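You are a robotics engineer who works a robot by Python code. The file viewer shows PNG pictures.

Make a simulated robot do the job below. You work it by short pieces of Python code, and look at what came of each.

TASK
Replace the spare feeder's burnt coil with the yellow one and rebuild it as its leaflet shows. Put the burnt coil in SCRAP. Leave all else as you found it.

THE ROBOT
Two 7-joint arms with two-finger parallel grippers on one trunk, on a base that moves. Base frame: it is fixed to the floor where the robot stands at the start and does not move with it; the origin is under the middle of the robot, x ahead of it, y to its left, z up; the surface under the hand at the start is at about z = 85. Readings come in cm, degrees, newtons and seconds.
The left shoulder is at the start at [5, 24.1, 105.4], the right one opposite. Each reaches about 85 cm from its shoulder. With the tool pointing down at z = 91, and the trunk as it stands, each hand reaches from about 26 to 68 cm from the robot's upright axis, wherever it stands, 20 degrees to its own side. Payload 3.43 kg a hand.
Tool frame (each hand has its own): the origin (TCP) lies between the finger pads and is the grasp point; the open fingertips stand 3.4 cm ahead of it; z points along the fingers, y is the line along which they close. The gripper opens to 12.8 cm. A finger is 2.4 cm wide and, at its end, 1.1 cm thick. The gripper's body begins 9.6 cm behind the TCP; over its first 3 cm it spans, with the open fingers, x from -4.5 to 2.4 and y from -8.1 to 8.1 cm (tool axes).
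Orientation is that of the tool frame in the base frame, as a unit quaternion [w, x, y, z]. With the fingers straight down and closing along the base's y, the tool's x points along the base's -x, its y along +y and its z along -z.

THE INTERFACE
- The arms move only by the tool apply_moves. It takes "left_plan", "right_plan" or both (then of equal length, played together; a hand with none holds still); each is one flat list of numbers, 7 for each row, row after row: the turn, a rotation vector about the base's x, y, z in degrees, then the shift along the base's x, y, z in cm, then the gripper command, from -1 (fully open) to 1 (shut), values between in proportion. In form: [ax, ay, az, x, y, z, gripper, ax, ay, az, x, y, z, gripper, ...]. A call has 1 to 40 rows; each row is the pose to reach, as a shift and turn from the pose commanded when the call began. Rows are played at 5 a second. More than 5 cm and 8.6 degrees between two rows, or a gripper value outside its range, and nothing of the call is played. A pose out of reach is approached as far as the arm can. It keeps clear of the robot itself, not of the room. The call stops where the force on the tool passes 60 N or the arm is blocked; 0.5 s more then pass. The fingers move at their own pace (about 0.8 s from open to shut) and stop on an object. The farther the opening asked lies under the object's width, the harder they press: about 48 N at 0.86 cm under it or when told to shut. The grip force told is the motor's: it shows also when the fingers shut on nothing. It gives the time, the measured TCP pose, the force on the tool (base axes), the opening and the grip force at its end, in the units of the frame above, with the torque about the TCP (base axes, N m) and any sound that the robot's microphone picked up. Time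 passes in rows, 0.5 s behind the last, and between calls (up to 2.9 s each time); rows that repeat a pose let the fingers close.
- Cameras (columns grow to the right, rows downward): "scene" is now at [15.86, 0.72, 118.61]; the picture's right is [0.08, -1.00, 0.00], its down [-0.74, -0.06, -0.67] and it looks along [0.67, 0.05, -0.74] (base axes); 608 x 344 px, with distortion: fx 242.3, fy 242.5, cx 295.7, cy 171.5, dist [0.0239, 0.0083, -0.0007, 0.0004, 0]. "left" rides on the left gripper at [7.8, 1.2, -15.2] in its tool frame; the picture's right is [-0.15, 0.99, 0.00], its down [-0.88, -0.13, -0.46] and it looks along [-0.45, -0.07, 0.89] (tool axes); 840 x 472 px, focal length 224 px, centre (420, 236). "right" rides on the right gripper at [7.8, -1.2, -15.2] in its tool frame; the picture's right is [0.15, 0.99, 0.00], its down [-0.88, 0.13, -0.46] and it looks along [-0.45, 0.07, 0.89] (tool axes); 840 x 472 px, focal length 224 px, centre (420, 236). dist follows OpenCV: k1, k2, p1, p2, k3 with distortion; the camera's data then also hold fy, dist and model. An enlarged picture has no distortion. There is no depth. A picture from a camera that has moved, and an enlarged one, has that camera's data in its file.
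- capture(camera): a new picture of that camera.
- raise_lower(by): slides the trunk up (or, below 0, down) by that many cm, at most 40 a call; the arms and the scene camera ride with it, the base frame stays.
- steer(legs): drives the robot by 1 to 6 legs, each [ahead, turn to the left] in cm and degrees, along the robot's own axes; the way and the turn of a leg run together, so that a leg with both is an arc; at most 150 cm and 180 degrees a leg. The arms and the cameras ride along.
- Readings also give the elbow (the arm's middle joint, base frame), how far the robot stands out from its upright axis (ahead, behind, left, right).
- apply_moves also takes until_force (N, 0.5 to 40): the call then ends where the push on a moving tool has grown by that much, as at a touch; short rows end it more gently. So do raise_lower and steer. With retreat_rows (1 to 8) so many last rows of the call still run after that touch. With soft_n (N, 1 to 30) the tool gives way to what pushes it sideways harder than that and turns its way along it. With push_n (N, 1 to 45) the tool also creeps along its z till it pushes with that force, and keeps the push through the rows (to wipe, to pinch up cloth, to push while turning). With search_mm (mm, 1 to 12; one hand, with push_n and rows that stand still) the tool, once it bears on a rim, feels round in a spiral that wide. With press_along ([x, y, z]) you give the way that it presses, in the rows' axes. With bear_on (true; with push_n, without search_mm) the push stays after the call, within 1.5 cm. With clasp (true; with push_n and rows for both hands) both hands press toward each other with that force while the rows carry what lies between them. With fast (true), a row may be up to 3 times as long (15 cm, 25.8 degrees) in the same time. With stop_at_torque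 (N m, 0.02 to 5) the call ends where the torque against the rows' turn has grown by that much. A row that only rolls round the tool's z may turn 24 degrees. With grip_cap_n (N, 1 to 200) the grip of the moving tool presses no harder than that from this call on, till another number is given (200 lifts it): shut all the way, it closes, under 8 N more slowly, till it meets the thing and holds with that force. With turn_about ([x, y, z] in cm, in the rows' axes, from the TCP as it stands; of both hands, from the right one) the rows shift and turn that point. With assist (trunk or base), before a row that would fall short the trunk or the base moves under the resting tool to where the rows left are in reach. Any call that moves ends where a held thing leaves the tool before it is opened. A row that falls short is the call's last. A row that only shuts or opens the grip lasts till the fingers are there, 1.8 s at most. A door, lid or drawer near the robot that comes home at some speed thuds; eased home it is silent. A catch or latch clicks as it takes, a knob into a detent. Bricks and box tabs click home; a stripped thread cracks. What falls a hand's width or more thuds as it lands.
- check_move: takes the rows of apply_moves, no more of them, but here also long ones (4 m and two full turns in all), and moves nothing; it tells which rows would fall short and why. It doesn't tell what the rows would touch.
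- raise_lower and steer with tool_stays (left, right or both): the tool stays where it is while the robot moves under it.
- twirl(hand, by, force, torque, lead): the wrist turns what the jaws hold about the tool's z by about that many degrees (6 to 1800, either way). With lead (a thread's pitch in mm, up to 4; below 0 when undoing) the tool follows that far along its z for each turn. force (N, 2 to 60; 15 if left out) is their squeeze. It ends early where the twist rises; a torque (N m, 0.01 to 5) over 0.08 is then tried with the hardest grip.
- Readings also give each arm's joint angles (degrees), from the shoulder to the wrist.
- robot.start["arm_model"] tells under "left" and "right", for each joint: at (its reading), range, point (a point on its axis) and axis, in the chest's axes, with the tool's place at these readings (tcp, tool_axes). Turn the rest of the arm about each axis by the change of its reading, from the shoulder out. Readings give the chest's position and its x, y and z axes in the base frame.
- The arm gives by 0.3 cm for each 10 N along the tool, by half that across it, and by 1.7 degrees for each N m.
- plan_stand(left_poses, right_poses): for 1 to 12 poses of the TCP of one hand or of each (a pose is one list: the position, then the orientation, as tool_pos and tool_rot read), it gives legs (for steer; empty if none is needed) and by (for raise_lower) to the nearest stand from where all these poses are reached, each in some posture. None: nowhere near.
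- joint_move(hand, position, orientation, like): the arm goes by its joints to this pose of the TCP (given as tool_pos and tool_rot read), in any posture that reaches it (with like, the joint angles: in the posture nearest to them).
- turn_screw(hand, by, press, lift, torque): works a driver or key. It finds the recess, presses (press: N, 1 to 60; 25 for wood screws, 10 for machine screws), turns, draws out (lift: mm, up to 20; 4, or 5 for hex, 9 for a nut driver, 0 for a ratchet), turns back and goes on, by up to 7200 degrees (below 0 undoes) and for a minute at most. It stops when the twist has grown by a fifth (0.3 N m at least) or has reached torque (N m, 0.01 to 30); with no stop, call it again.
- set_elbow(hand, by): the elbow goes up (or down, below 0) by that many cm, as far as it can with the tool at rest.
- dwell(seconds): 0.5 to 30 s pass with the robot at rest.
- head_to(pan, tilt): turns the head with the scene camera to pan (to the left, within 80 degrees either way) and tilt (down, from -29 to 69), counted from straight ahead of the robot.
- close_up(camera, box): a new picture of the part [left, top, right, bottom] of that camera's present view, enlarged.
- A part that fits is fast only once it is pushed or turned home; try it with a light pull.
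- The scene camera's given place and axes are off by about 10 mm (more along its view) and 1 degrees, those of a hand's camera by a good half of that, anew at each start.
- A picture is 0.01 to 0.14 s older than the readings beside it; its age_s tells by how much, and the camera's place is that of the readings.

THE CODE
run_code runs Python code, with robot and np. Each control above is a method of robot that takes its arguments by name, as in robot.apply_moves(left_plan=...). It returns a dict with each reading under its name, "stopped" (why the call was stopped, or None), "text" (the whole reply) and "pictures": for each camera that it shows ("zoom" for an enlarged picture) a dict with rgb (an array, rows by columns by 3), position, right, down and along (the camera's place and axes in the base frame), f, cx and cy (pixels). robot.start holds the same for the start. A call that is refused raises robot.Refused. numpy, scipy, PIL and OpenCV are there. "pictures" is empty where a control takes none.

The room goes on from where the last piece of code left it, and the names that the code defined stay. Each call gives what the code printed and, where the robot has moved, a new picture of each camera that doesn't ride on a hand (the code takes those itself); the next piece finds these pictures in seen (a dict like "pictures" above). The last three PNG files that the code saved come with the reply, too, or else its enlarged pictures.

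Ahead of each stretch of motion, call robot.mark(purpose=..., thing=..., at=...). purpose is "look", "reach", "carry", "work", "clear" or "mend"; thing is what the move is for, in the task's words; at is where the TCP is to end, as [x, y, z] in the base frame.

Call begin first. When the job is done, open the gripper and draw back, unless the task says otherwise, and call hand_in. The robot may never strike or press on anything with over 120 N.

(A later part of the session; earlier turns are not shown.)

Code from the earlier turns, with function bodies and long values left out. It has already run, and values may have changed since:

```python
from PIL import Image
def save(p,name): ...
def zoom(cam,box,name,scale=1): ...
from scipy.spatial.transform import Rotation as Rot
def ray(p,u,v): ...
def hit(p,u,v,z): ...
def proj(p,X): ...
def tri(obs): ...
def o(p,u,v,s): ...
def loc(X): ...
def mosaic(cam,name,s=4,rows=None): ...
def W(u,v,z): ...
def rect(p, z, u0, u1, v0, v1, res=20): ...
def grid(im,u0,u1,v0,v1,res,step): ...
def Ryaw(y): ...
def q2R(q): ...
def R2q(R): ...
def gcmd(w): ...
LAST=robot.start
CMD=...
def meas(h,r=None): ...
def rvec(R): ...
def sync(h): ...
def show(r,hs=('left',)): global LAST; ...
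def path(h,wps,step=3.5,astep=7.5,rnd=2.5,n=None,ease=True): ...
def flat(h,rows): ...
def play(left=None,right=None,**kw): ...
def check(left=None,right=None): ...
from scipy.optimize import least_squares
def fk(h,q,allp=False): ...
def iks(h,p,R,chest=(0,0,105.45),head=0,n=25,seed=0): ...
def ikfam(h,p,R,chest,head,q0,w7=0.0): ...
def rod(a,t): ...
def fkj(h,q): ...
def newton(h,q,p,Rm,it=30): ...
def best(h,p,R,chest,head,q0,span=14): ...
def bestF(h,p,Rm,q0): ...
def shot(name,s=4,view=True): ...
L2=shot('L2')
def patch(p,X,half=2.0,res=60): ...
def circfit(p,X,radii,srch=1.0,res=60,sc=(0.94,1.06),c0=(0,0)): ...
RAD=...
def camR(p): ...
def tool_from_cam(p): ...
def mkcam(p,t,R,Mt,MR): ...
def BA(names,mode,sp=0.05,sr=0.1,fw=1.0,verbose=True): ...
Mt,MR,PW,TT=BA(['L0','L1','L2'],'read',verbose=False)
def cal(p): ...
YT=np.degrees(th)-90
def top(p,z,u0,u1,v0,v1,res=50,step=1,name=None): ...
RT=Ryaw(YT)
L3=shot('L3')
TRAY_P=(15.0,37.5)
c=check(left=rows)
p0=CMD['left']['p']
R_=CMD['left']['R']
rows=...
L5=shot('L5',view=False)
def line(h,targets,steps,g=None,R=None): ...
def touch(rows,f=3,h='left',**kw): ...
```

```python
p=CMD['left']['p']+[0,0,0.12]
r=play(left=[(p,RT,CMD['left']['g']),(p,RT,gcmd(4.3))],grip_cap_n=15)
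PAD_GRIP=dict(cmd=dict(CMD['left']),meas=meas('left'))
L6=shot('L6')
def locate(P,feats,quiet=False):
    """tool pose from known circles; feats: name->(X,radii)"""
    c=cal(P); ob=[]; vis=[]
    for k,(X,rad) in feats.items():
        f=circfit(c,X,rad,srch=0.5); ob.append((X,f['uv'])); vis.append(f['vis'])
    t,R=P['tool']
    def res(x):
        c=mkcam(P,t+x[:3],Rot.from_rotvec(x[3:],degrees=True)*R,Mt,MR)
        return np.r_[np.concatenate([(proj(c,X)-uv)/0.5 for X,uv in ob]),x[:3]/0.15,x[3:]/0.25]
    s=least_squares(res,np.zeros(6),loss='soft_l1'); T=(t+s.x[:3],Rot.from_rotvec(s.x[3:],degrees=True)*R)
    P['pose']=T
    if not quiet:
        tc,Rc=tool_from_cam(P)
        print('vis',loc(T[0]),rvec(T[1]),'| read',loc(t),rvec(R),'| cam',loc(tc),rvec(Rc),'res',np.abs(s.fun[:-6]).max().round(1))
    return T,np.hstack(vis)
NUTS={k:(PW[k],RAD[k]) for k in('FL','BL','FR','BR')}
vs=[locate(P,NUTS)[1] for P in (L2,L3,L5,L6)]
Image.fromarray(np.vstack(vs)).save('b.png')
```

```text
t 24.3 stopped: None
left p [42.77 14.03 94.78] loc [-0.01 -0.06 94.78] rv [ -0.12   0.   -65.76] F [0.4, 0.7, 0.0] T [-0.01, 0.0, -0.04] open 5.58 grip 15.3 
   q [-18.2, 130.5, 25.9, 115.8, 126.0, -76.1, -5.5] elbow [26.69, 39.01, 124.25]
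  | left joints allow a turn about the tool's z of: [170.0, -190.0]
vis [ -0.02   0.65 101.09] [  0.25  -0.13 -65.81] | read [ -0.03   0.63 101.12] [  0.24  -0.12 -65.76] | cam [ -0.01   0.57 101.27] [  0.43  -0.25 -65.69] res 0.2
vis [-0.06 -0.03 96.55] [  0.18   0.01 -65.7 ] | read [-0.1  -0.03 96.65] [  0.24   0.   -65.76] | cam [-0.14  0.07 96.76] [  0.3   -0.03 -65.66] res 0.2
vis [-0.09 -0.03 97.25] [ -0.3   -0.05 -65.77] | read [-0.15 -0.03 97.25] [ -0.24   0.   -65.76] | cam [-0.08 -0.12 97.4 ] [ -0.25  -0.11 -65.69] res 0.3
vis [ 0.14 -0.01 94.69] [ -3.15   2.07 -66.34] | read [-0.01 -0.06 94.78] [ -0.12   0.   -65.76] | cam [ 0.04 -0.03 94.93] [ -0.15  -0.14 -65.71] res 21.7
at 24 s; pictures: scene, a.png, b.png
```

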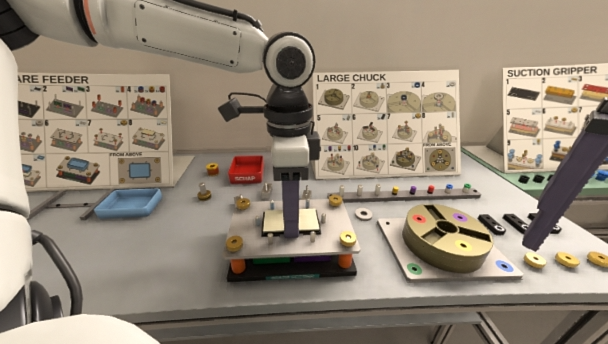

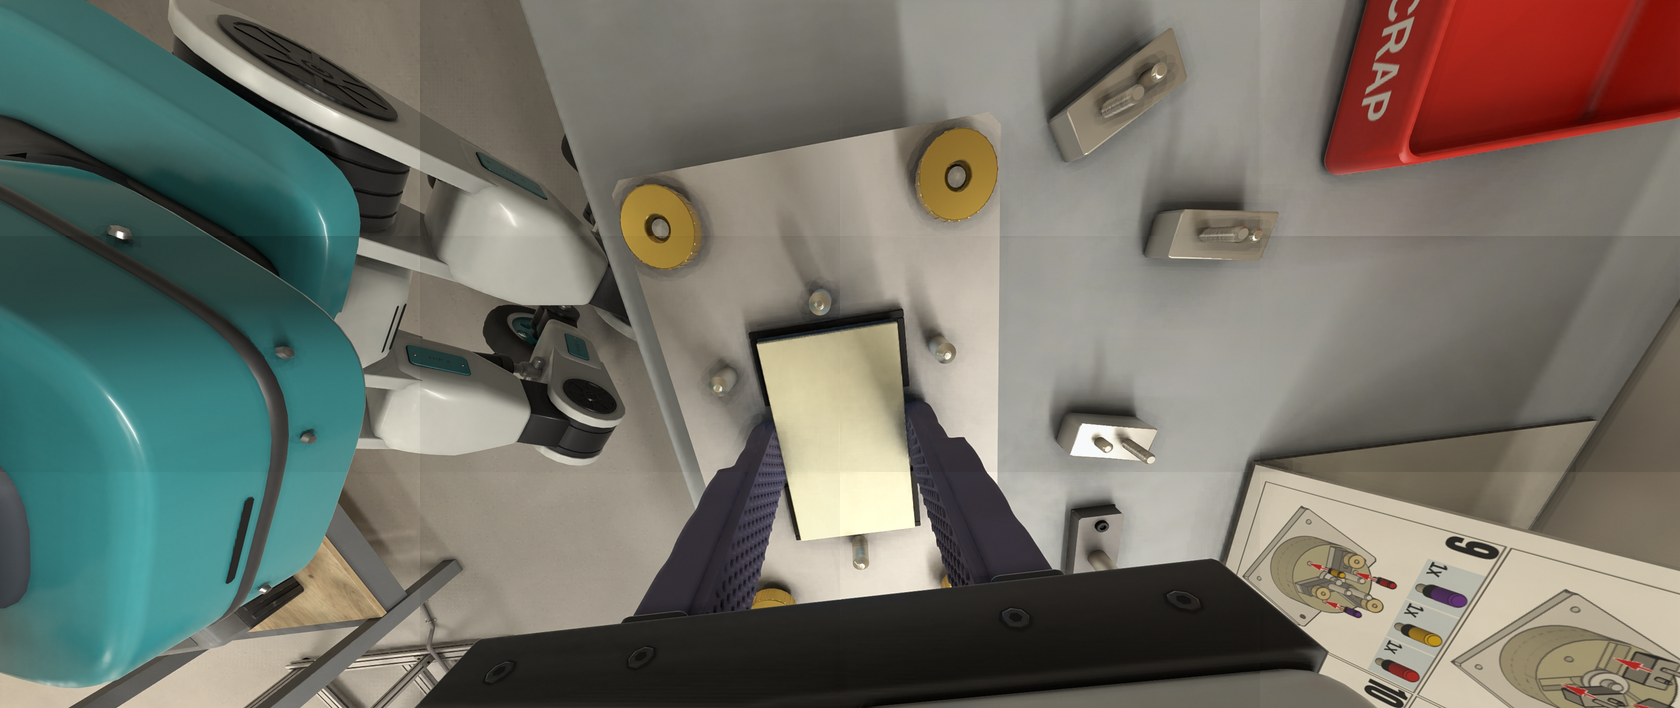

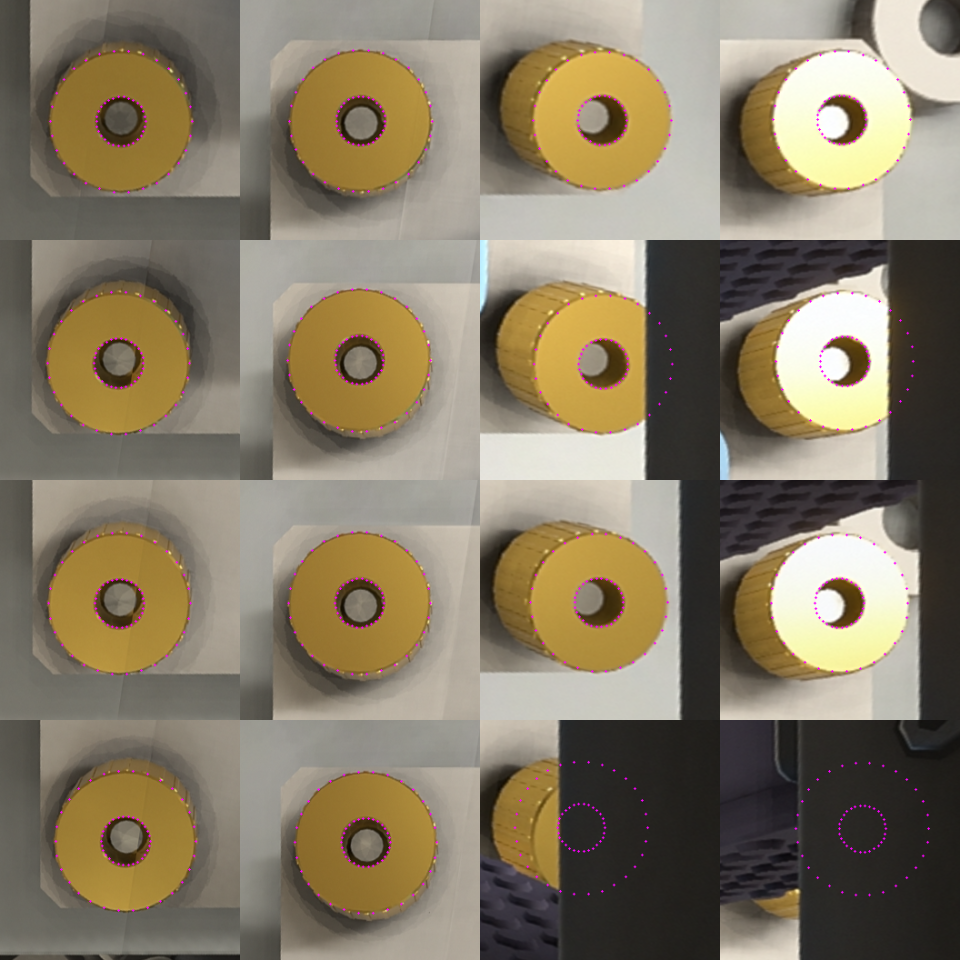

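```python
PAD_P=(12.5,25.8)
robot.mark(purpose='carry',thing="the spare feeder's pad",at=list(W(*PAD_P,88.4)))
rows=path('left',[(W(0.05,0,99),None,None),(W(7,15,99),None,None),(W(*PAD_P,94),None,None),(W(*PAD_P,89.0),None,None)],rnd=2.0)
r=play(left=rows)
r=touch(line('left',[W(*PAD_P,87.8)],[0.12]),2.5)
PAD_PARK=dict(cmd=dict(CMD['left']),meas=meas('left'))
L7=shot('L7')
zoom('scene',[220,185,365,290],'b.png',2)
```

```text
t 27.2 stopped: None
left p [43.66 42.65 89.01] loc [12.51 25.7  89.01] rv [ -0.12   0.   -65.76] F [-1.1, 0.6, -1.7] T [0.03, 0.01, 0.01] open 5.58 grip 14.2 
   q [43.6, 115.8, -48.1, 104.4, 107.6, -84.1, -47.8] elbow [14.59, 50.2, 115.27]
  | left joints allow a turn about the tool's z of: [120.0, -250.0]
t 29.0 stopped: stopped in row 6 (left hand): the force on the tool changed by as much as was asked; the commanded pose now lies on the row's line, as far along as the tool got
left p [43.63 42.7  88.5 ] loc [12.5  25.75 88.5 ] rv [ -0.12   0.   -65.76] F [-0.2, 0.4, 0.5] T [-0.01, 0.04, 0.0] open 5.58 grip 14.0 
   q [43.6, 115.7, -49.0, 104.4, 107.4, -83.2, -47.9] elbow [14.66, 50.32, 115.19]
  | left joints allow a turn about the tool's z of: [120.0, -250.0]
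  | stopped in row 6 (left hand): the force on the tool changed by as much as was asked; the commanded pose now lies on the row's line, as far along as the tool got
at 29 s; pictures: scene, a.png, b.png
```

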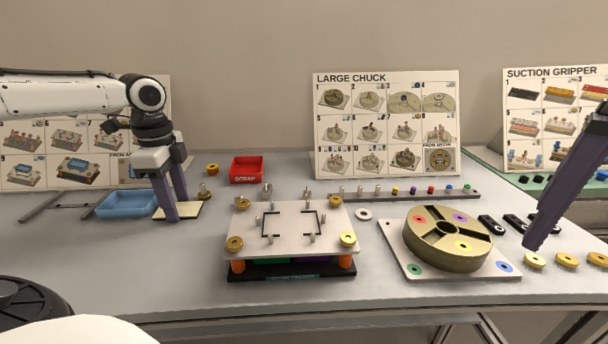

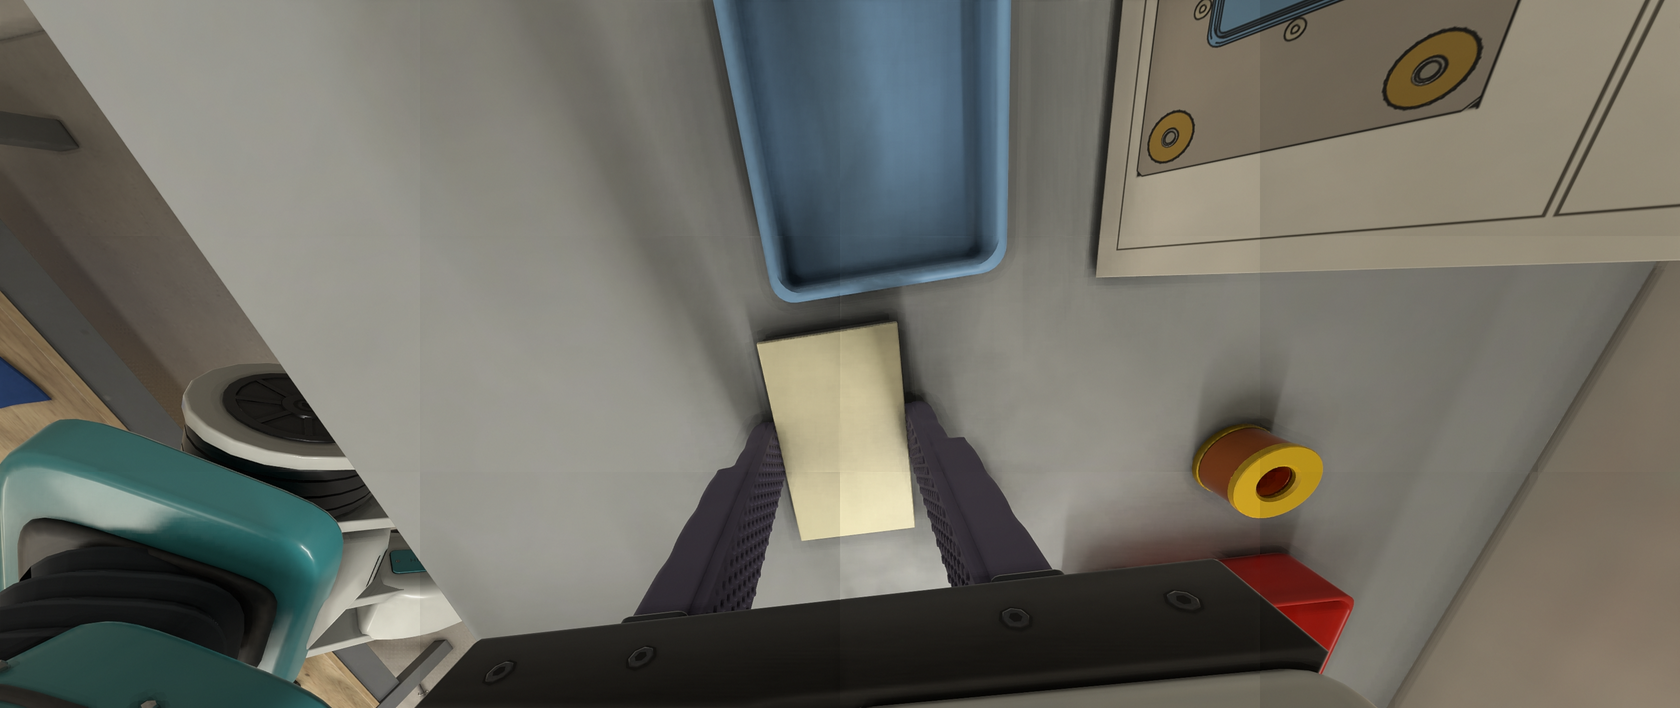

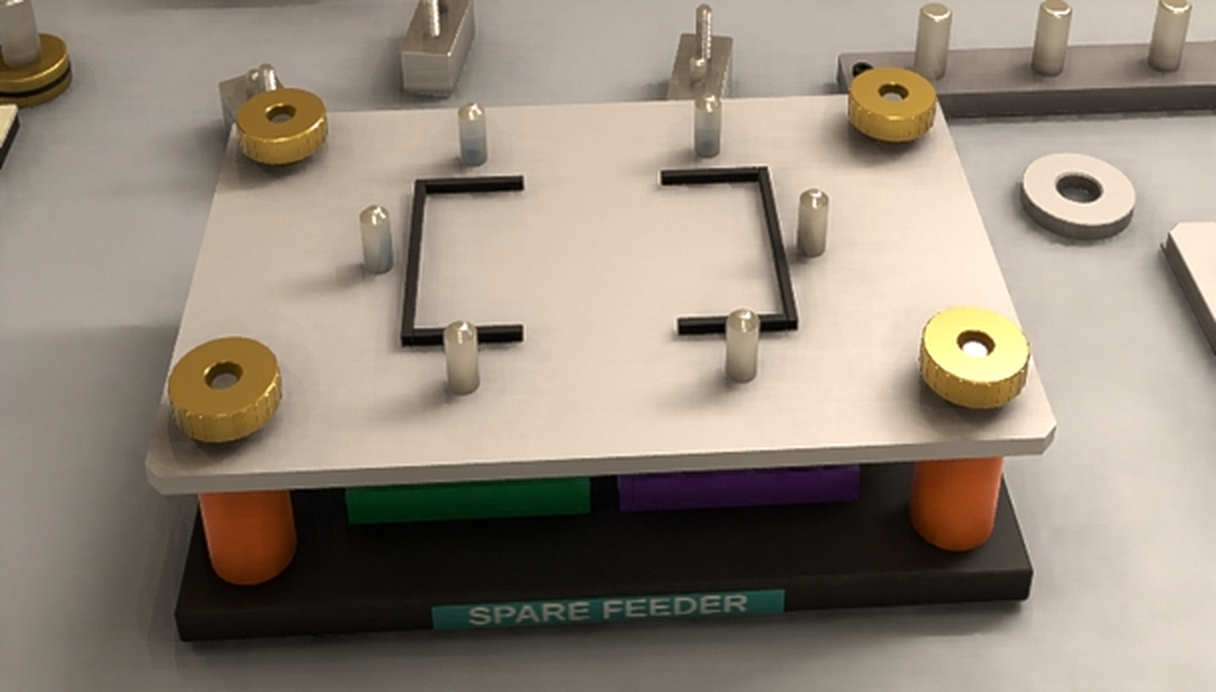

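```python
def release(w,thing,at):
    robot.mark(purpose='clear',thing=thing,at=list(at))
    return play(left=[(CMD['left']['p'],CMD['left']['R'],gcmd(w))])
NP={k:loc(PW[k])[:2] for k in('FL','BL','FR','BR')}; print(NP)
release(6.8,"the spare feeder's pad",W(*PAD_P,93))
u,v=NP['BL']
robot.mark(purpose='reach',thing="the back left thumb nut",at=list(W(u,v,94.95)))
rows=path('left',[(W(*PAD_P,95),None,None),(W(u+1,v+2,99),RT,gcmd(4.2)),(W(u,v,98),None,None),(W(u,v,95.0),None,None)],rnd=2.0)
r=play(left=rows)
L8=shot('L8')
def intool(P,X,rad,srch=0.5):
    c=cal(P); f=circfit(c,X,rad,srch=srch); t,R=P['tool']
    return f,R.inv().apply(f['X']-t)
f,q=intool(L8,PW['BL'],RAD['BL']); print(loc(f['X']),f['r'],'in tool',q)
Image.fromarray(f['vis']).resize((480,480)).save('b.png')
zoom('scene',[220,180,290,220],'c.png',2)
```

```text
{'FL': array([-5.2 ,  9.18]), 'BL': array([5.2 , 9.19]), 'FR': array([-5.19, -9.2 ]), 'BR': array([ 5.19, -9.18])}
t 29.8 stopped: None
left p [43.63 42.7  88.49] loc [12.5  25.75 88.49] rv [ -0.12   0.   -65.76] F [0.3, 0.1, -0.1] T [-0.01, 0.02, 0.03] open 6.77 grip 0.0 
   q [43.6, 115.7, -49.0, 104.4, 107.4, -83.2, -47.9] elbow [14.66, 50.32, 115.19]
  | left joints allow a turn about the tool's z of: [120.0, -250.0]
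t 32.3 stopped: None
left p [43.77 24.46 95.06] loc [ 5.17  9.05 95.06] rv [ -0.24  -0.24 -66.08] F [-0.4, 0.1, -0.1] T [-0.04, 0.0, 0.0] open 5.25 grip 0.0 
   q [1.6, 115.0, 8.3, 114.8, 116.9, -87.7, -17.0] elbow [22.66, 46.36, 118.92]
  | left joints allow a turn about the tool's z of: [160.0, -210.0]
[ 5.21  9.01 92.55] [1.27 0.46] in tool [-0.02  0.04  2.51]
at 33 s; pictures: scene, a.png, b.png, c.png
```

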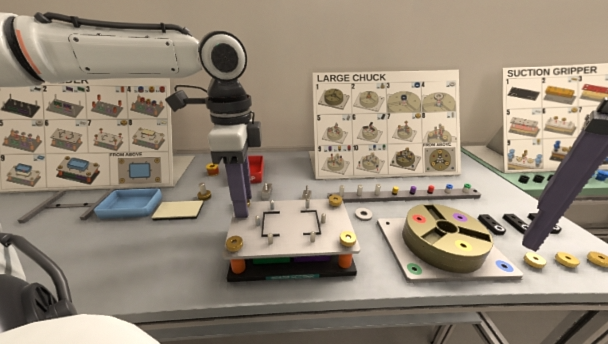

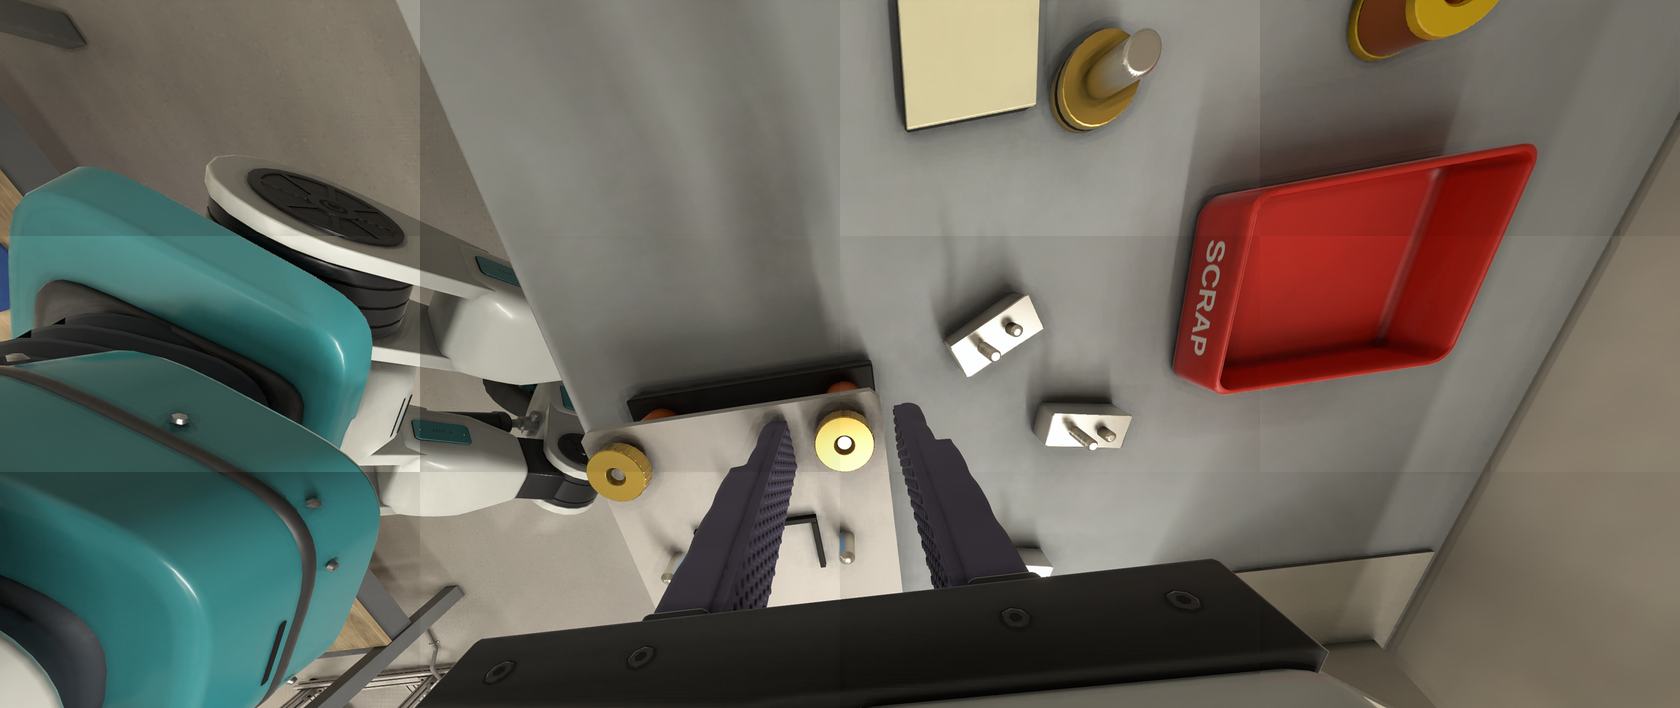

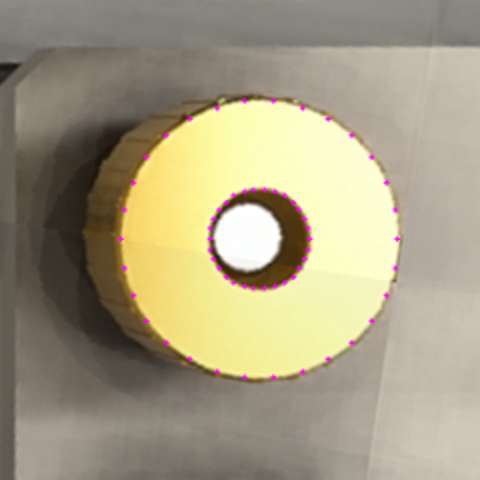

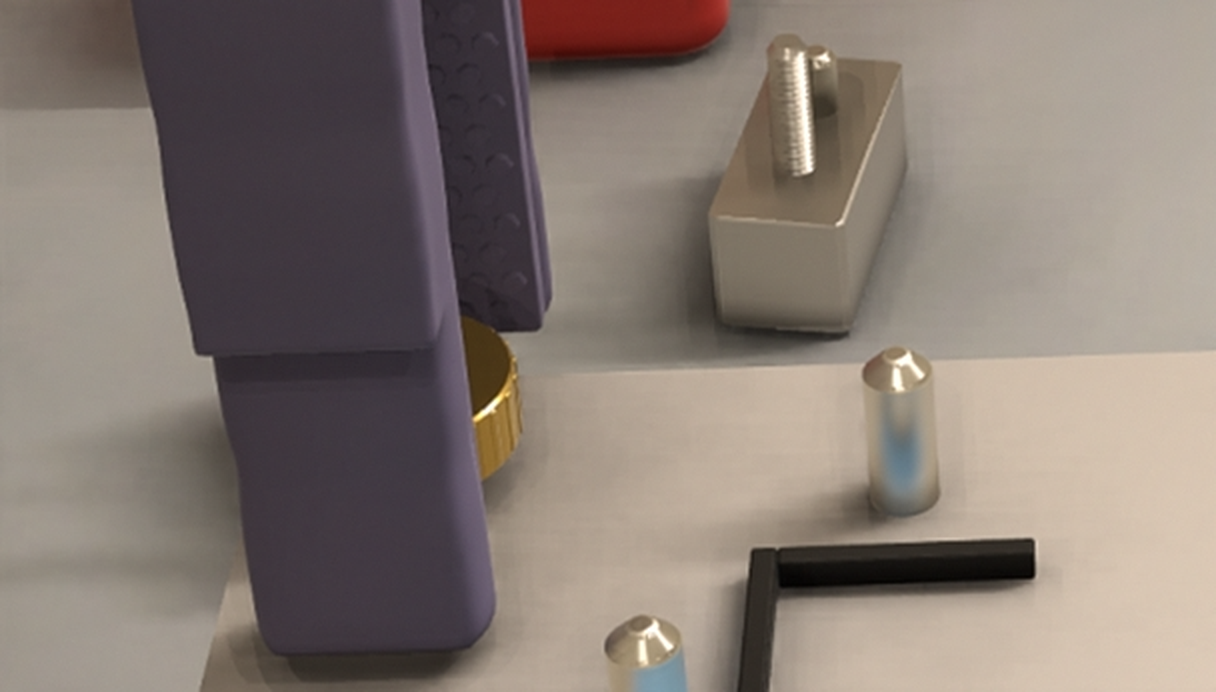

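```python
robot.mark(purpose='work',thing="the back left thumb nut",at=list(W(u,v,95.1)))
p=W(u,v,94.92)
r=play(left=[(p,RT,gcmd(2.2))],grip_cap_n=200)
L9=shot('L9',view=False)
f,q=intool(L9,PW['BL'],RAD['BL']); print(loc(f['X']),f['r'],'in tool',q); v1=f['vis']
r=robot.twirl(hand='left',by=-360,force=20,torque=1.0,lead=-1.25); show(r)
L10=shot('L10')
f,q=intool(L10,PW['BL'],RAD['BL']); print(loc(f['X']),f['r'],'in tool',q)
Image.fromarray(np.hstack([v1,f['vis']])).resize((960,480)).save('b.png')
zoom('scene',[220,180,290,220],'c.png',2)
```

```text
t 33.1 stopped: None
left p [43.68 24.53 94.97] loc [ 5.12  9.15 94.97] rv [ -0.12  -0.12 -66.01] F [-0.5, 0.0, 0.9] T [-0.03, 0.03, 0.02] open 2.51 grip 17.0 
   q [1.6, 115.0, 8.2, 114.7, 116.8, -87.8, -17.1] elbow [22.66, 46.36, 118.92]
  | left joints allow a turn about the tool's z of: [160.0, -210.0]
[ 5.1   9.17 92.55] [1.27 0.46] in tool [ 0.02 -0.01  2.42]
t 55.0 stopped: None
left p [43.74 24.57 95.12] loc [ 5.19  9.16 95.12] rv [ -0.14   0.41 114.4 ] F [-0.4, -0.9, 0.4] T [0.0, -0.01, -0.01] open 3.91 grip 0.0 
   q [2.0, 137.8, -7.7, 114.7, 134.4, -68.7, 149.3] elbow [19.45, 39.94, 128.2]
  | fingers rolled: -360.0
  | strokes: 3
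[ 5.2   9.32 92.55] [1.31 0.44] in tool [-0.17 -0.02  2.57]
at 55 s; pictures: scene, a.png, b.png, c.png
```

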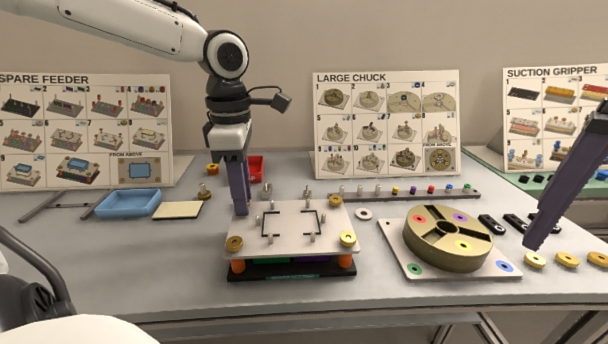

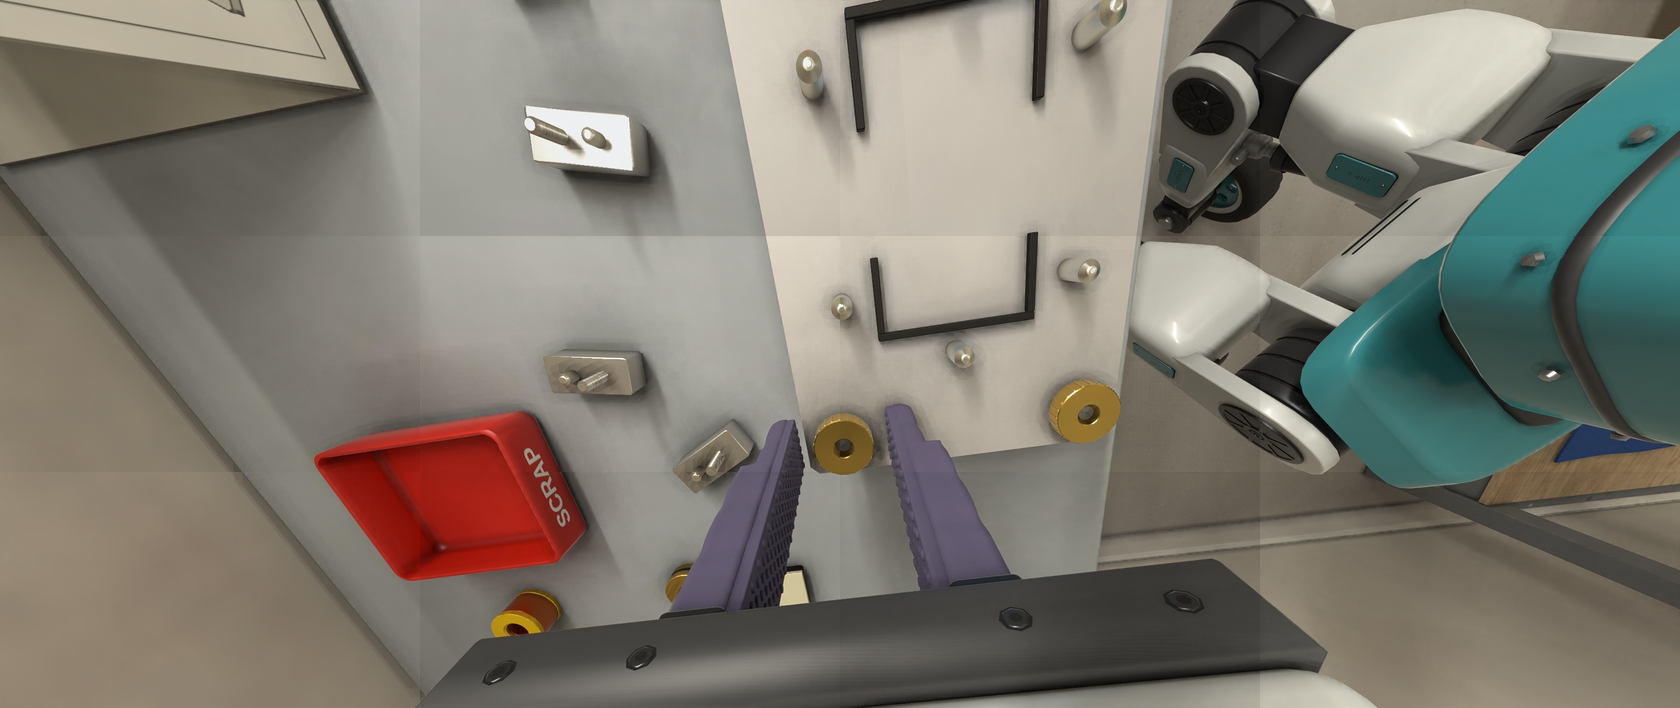

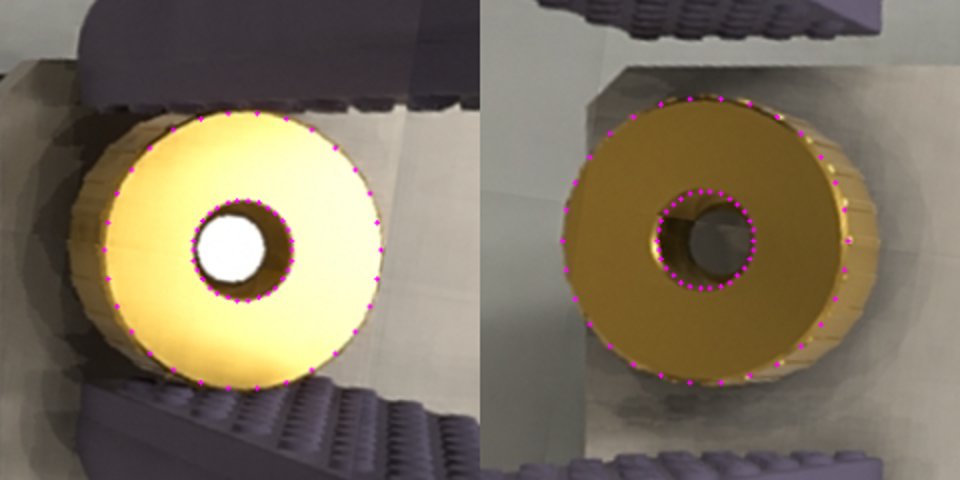

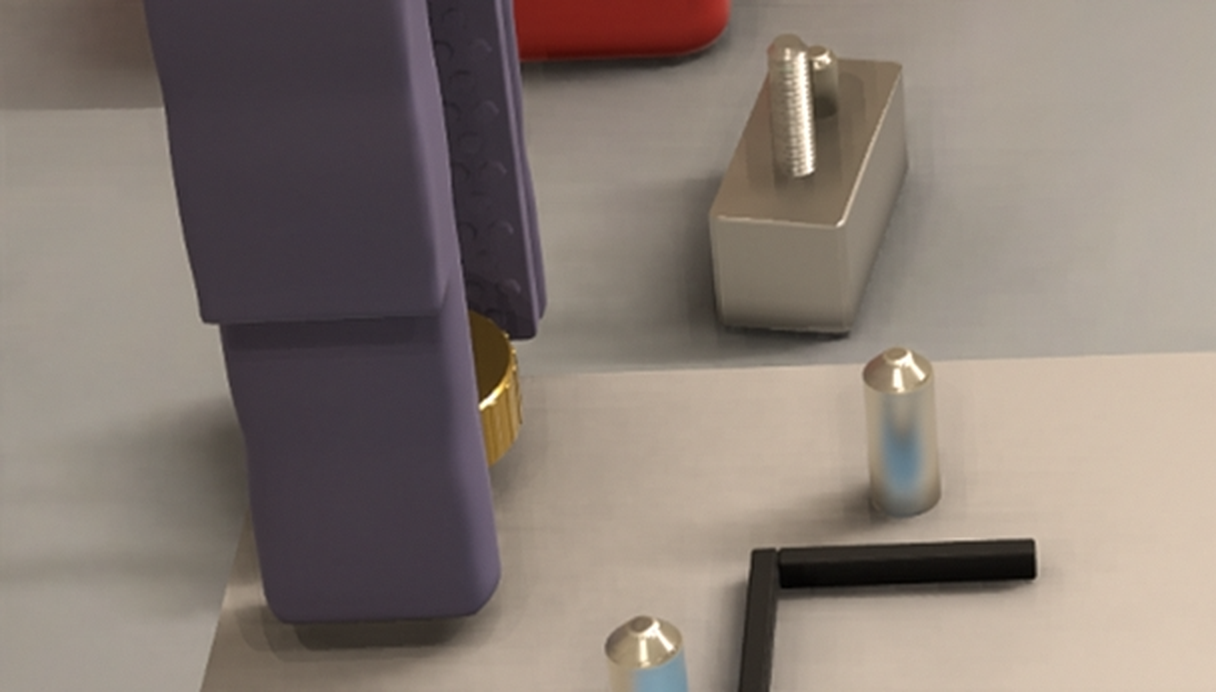

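```python
r=robot.twirl(hand='left',by=-1800,force=20,torque=1.0,lead=-1.25); show(r)
L11=shot('L11')
f,q=intool(L11,PW['BL']+[0,0,LAST['left_tool_pos'][2]-94.97],RAD['BL']); print(loc(f['X']),f['r'],'in tool',q)
Image.fromarray(f['vis']).resize((480,480)).save('b.png')
zoom('scene',[220,180,290,220],'c.png',2)
```

```text
t 123.2 stopped: None
left p [43.68 24.61 95.43] loc [ 5.15  9.23 95.43] rv [ -0.7   -0.28 125.13] F [0.6, 0.1, 0.6] T [0.01, 0.01, -0.01] open 4.02 grip 0.1 
   q [3.8, 131.6, -4.1, 115.1, 128.4, -73.8, 165.1] elbow [19.8, 42.08, 126.13]
  | fingers rolled: -910.0
  | strokes: 6
[ 5.2   9.26 93.01] [1.28 0.44] in tool [-0.04 -0.03  2.42]
at 123 s; pictures: scene, a.png, b.png, c.png
```

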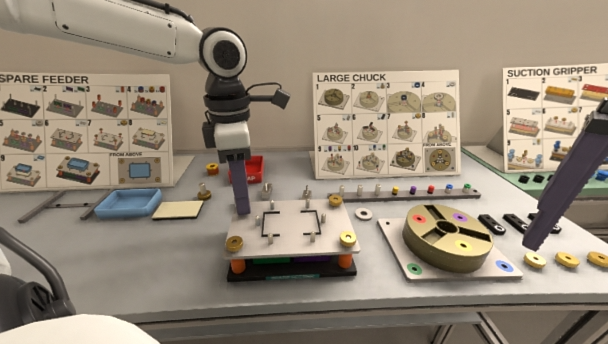

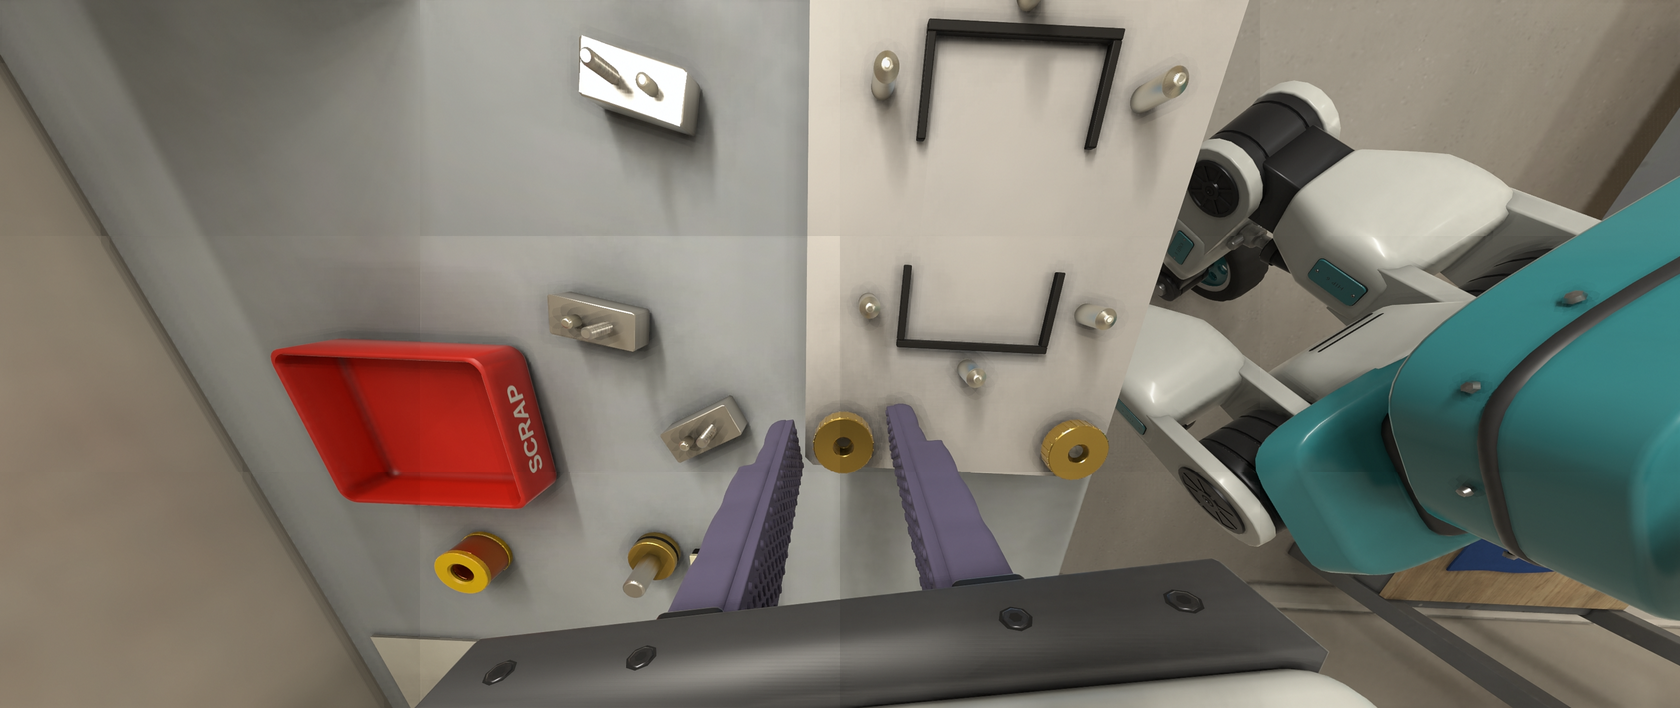

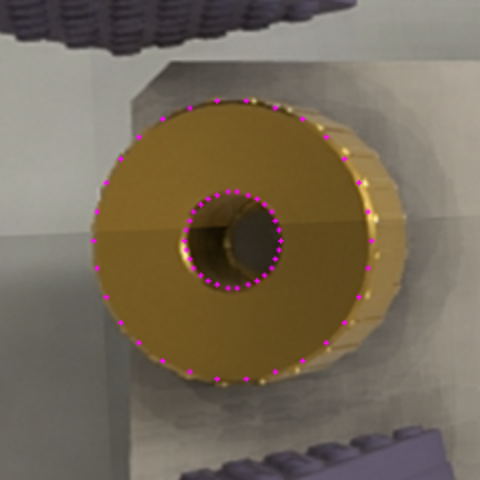

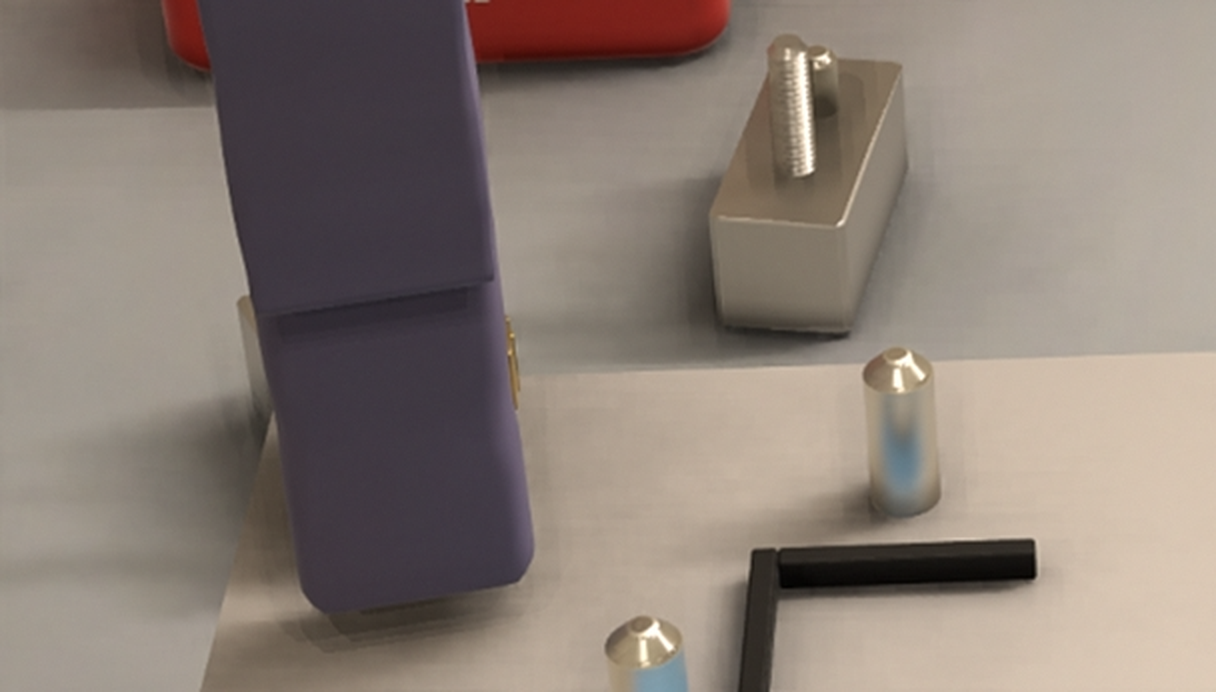

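```python
print(r['text'][-400:])
r=robot.twirl(hand='left',by=-900,force=20,lead=-1.25); show(r)
L12=shot('L12')
f,q=intool(L12,PW['BL']+[0,0,LAST['left_tool_pos'][2]-94.97],RAD['BL']); print(loc(f['X']),f['r'],'in tool',q)
Image.fromarray(f['vis']).resize((480,480)).save('b.png')
zoom('scene',[220,180,290,220],'c.png',2)
```

```text
t_joint angles: [110.3, 13.9, -72.1, 78.5, -73.5, 115.2, -108.5]
right_elbow: [15.44, -39.89, 116.74]
trunk travel left (down, up): [-22.4, 17.7]
robot x, y, heading: [-3.63, 0.48, -23.6]
stands out: [48.3, 28.0, 54.4, 36.6]
chest position: [-3.83, 0.8, 105.3]
chest axes: [[0.9192, -0.3938, 0.0], [0.3938, 0.9192, 0.0], [0.0, 0.0, 1.0]]
head pan, tilt: [45.0, 30.1]
fingers rolled: -910.0
strokes: 6
t 152.8 stopped: it has come off its thread and is still held
left p [43.75 24.5  96.07] loc [ 5.17  9.1  96.07] rv [ -0.42  -0.42 125.49] F [-0.4, 1.2, -0.1] T [-0.02, 0.03, 0.02] open 2.52 grip 17.0 
   q [3.7, 131.8, -3.0, 114.4, 129.0, -75.1, 165.4] elbow [20.01, 41.9, 126.19]
  | fingers rolled: -360.0
  | strokes: 3
  | stopped: it has come off its thread and is still held
[ 5.17  9.22 93.65] [1.27 0.46] in tool [-0.13 -0.01  2.42]
at 153 s; pictures: scene, a.png, b.png, c.png
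```

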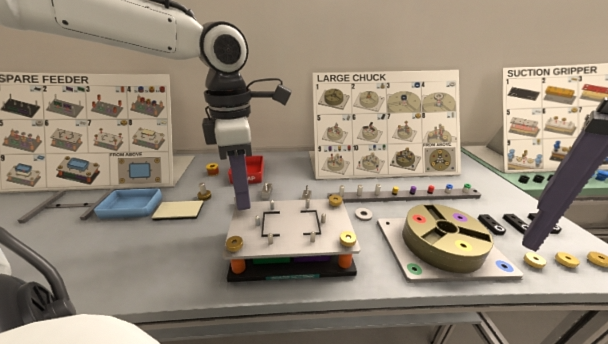

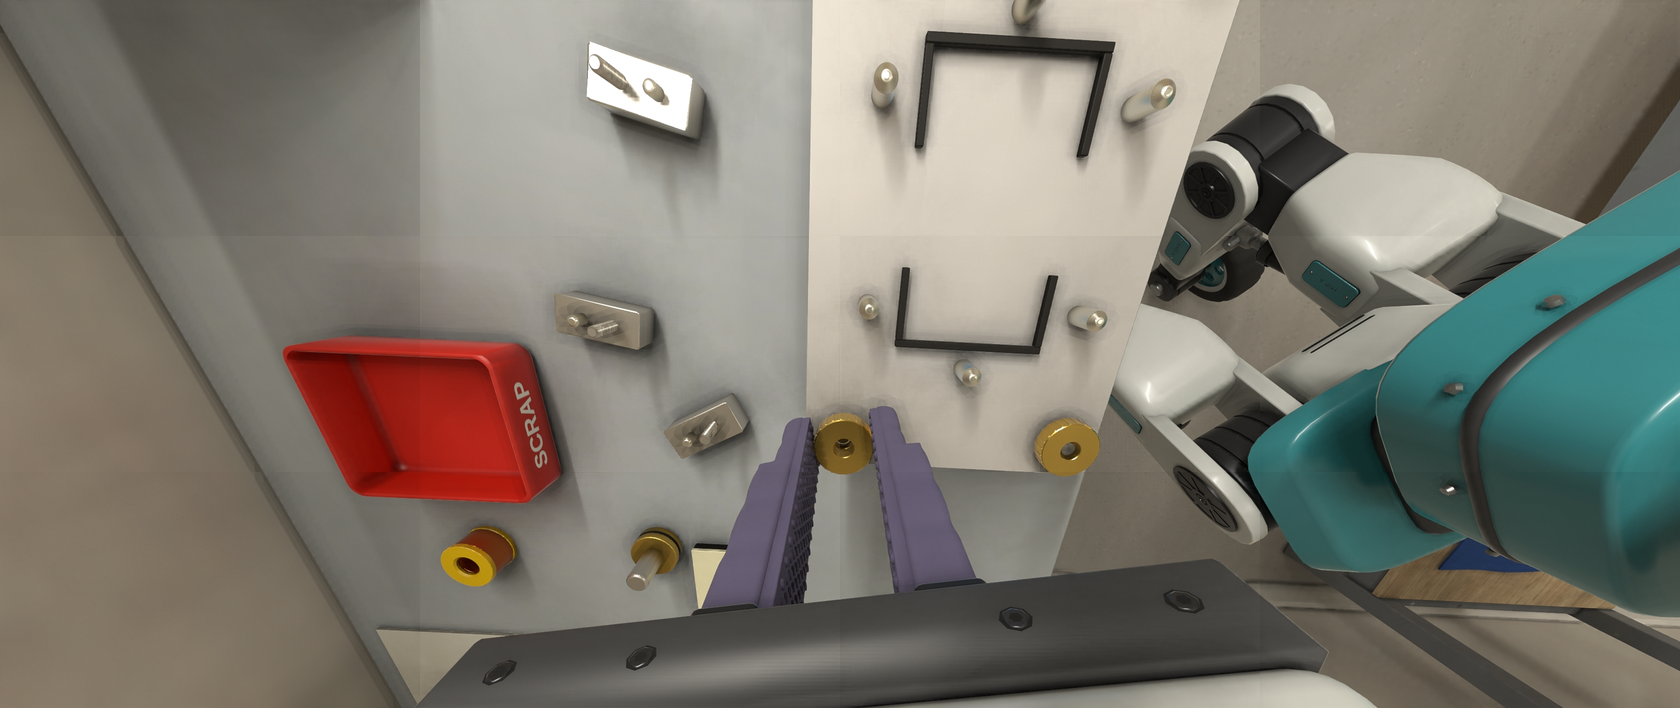

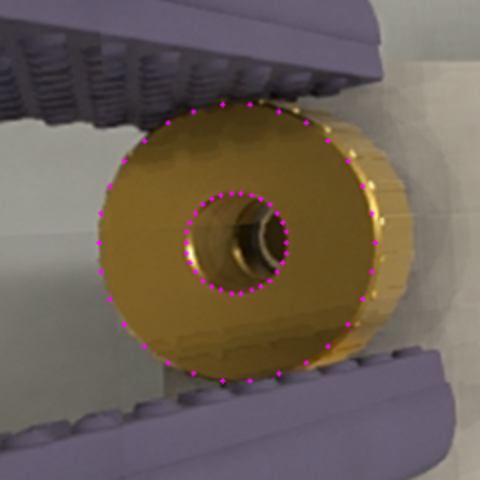

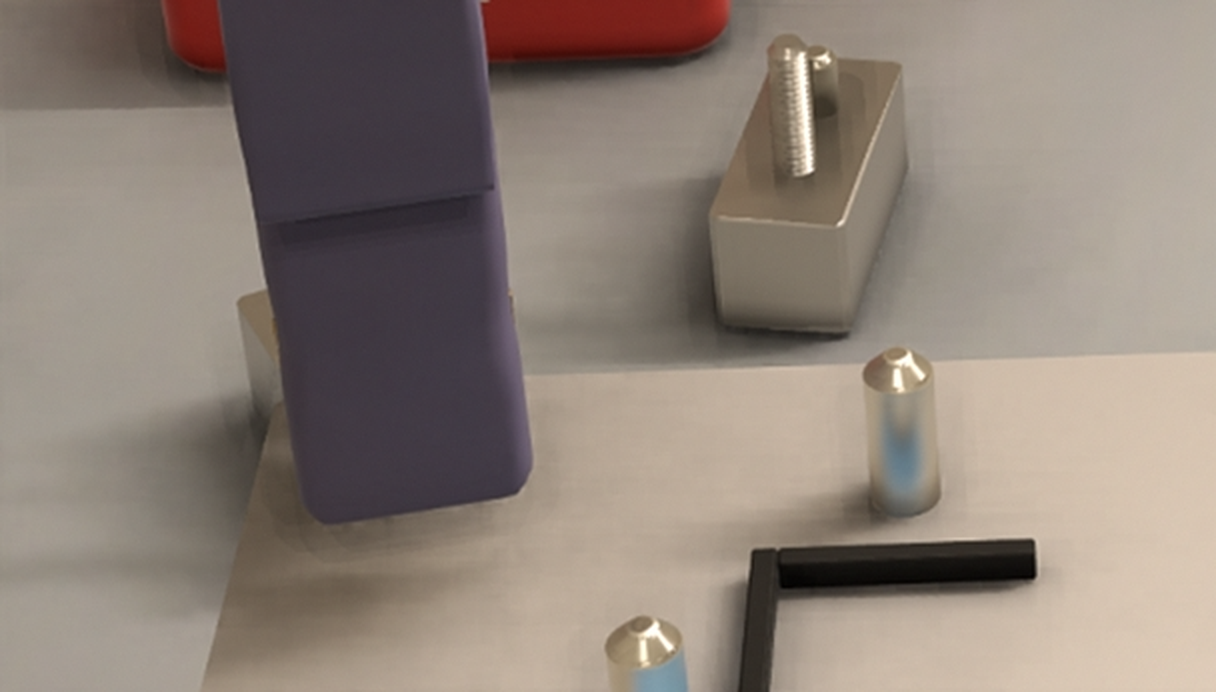

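```python
sync('left'); 
def resync(g=None):
    sync('left')
    if g is not None: CMD['left']['g']=g
resync(gcmd(2.2))
YP=YT+90; RP=Ryaw(YP)
NPARK={'BL':(9.5,16.3),'BR':(5.7,16.3),'FR':(1.9,16.3),'FL':(-1.9,16.3)}
def yaw(R): 
    x=R.apply([-1,0,0]); return np.degrees(np.arctan2(x[1],x[0]))
def park_rows(k):
    p=CMD['left']['p']; y0=yaw(CMD['left']['R']); y0=y0+360 if y0<-100 else y0
    u,v=NPARK[k]; l=loc(p)
    far=l[1]<0
    wp=[(p+[0,0,2.4],Ryaw(y0-3),None)]
    wp+=[(W(u,v-1.0,98.3),Ryaw(y0+(YP-y0)*(0.7 if far else 0.55)),None),(W(u,v,93),Ryaw(y0+(YP-y0)*0.88),None),(W(u,v,89.25),RP,None)]
    return path('left',wp,rnd=2.0,astep=8.2)
rows=park_rows('BL'); c=check(left=rows)
NREC={}
if 'every row' in c['text']:
    robot.mark(purpose='carry',thing="the back left thumb nut",at=list(W(*NPARK['BL'],88.7)))
    r=play(left=rows)
    r=touch(line('left',[W(*NPARK['BL'],88.1)],[0.12]),2.5)
    NREC['BL']=dict(cmd=dict(CMD['left']),meas=meas('left'))
    L13=shot('L13')
    zoom('scene',[220,180,290,220],'c.png',2)
```

```text
15 rows: every row is in reach
t 156.3 stopped: None
left p [44.63 32.99 89.28] loc [ 9.44 16.48 89.28] rv [ 0.12  0.   24.24] F [-0.2, -0.6, -0.5] T [-0.02, 0.02, -0.02] open 2.52 grip 17.3 
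   q [28.0, 108.1, -26.0, 112.3, 105.9, -87.0, 61.0] elbow [19.75, 49.32, 113.82]
  | left joints allow a turn about the tool's z of: [230.0, -130.0]
t 158.5 stopped: stopped in row 9 (left hand): the force on the tool changed by as much as was asked; the commanded pose now lies on the row's line, as far along as the tool got
left p [44.73 32.93 88.57] loc [ 9.51 16.39 88.57] rv [ 0.12  0.   24.24] F [-0.1, 0.1, 0.1] T [-0.01, -0.01, 0.03] open 2.52 grip 16.8 
   q [27.9, 108.0, -27.1, 112.7, 105.4, -85.9, 61.3] elbow [19.55, 49.19, 113.87]
  | left joints allow a turn about the tool's z of: [230.0, -140.0]
  | stopped in row 9 (left hand): the force on the tool changed by as much as was asked; the commanded pose now lies on the row's line, as far along as the tool got
at 158 s; pictures: scene, a.png, c.png
```

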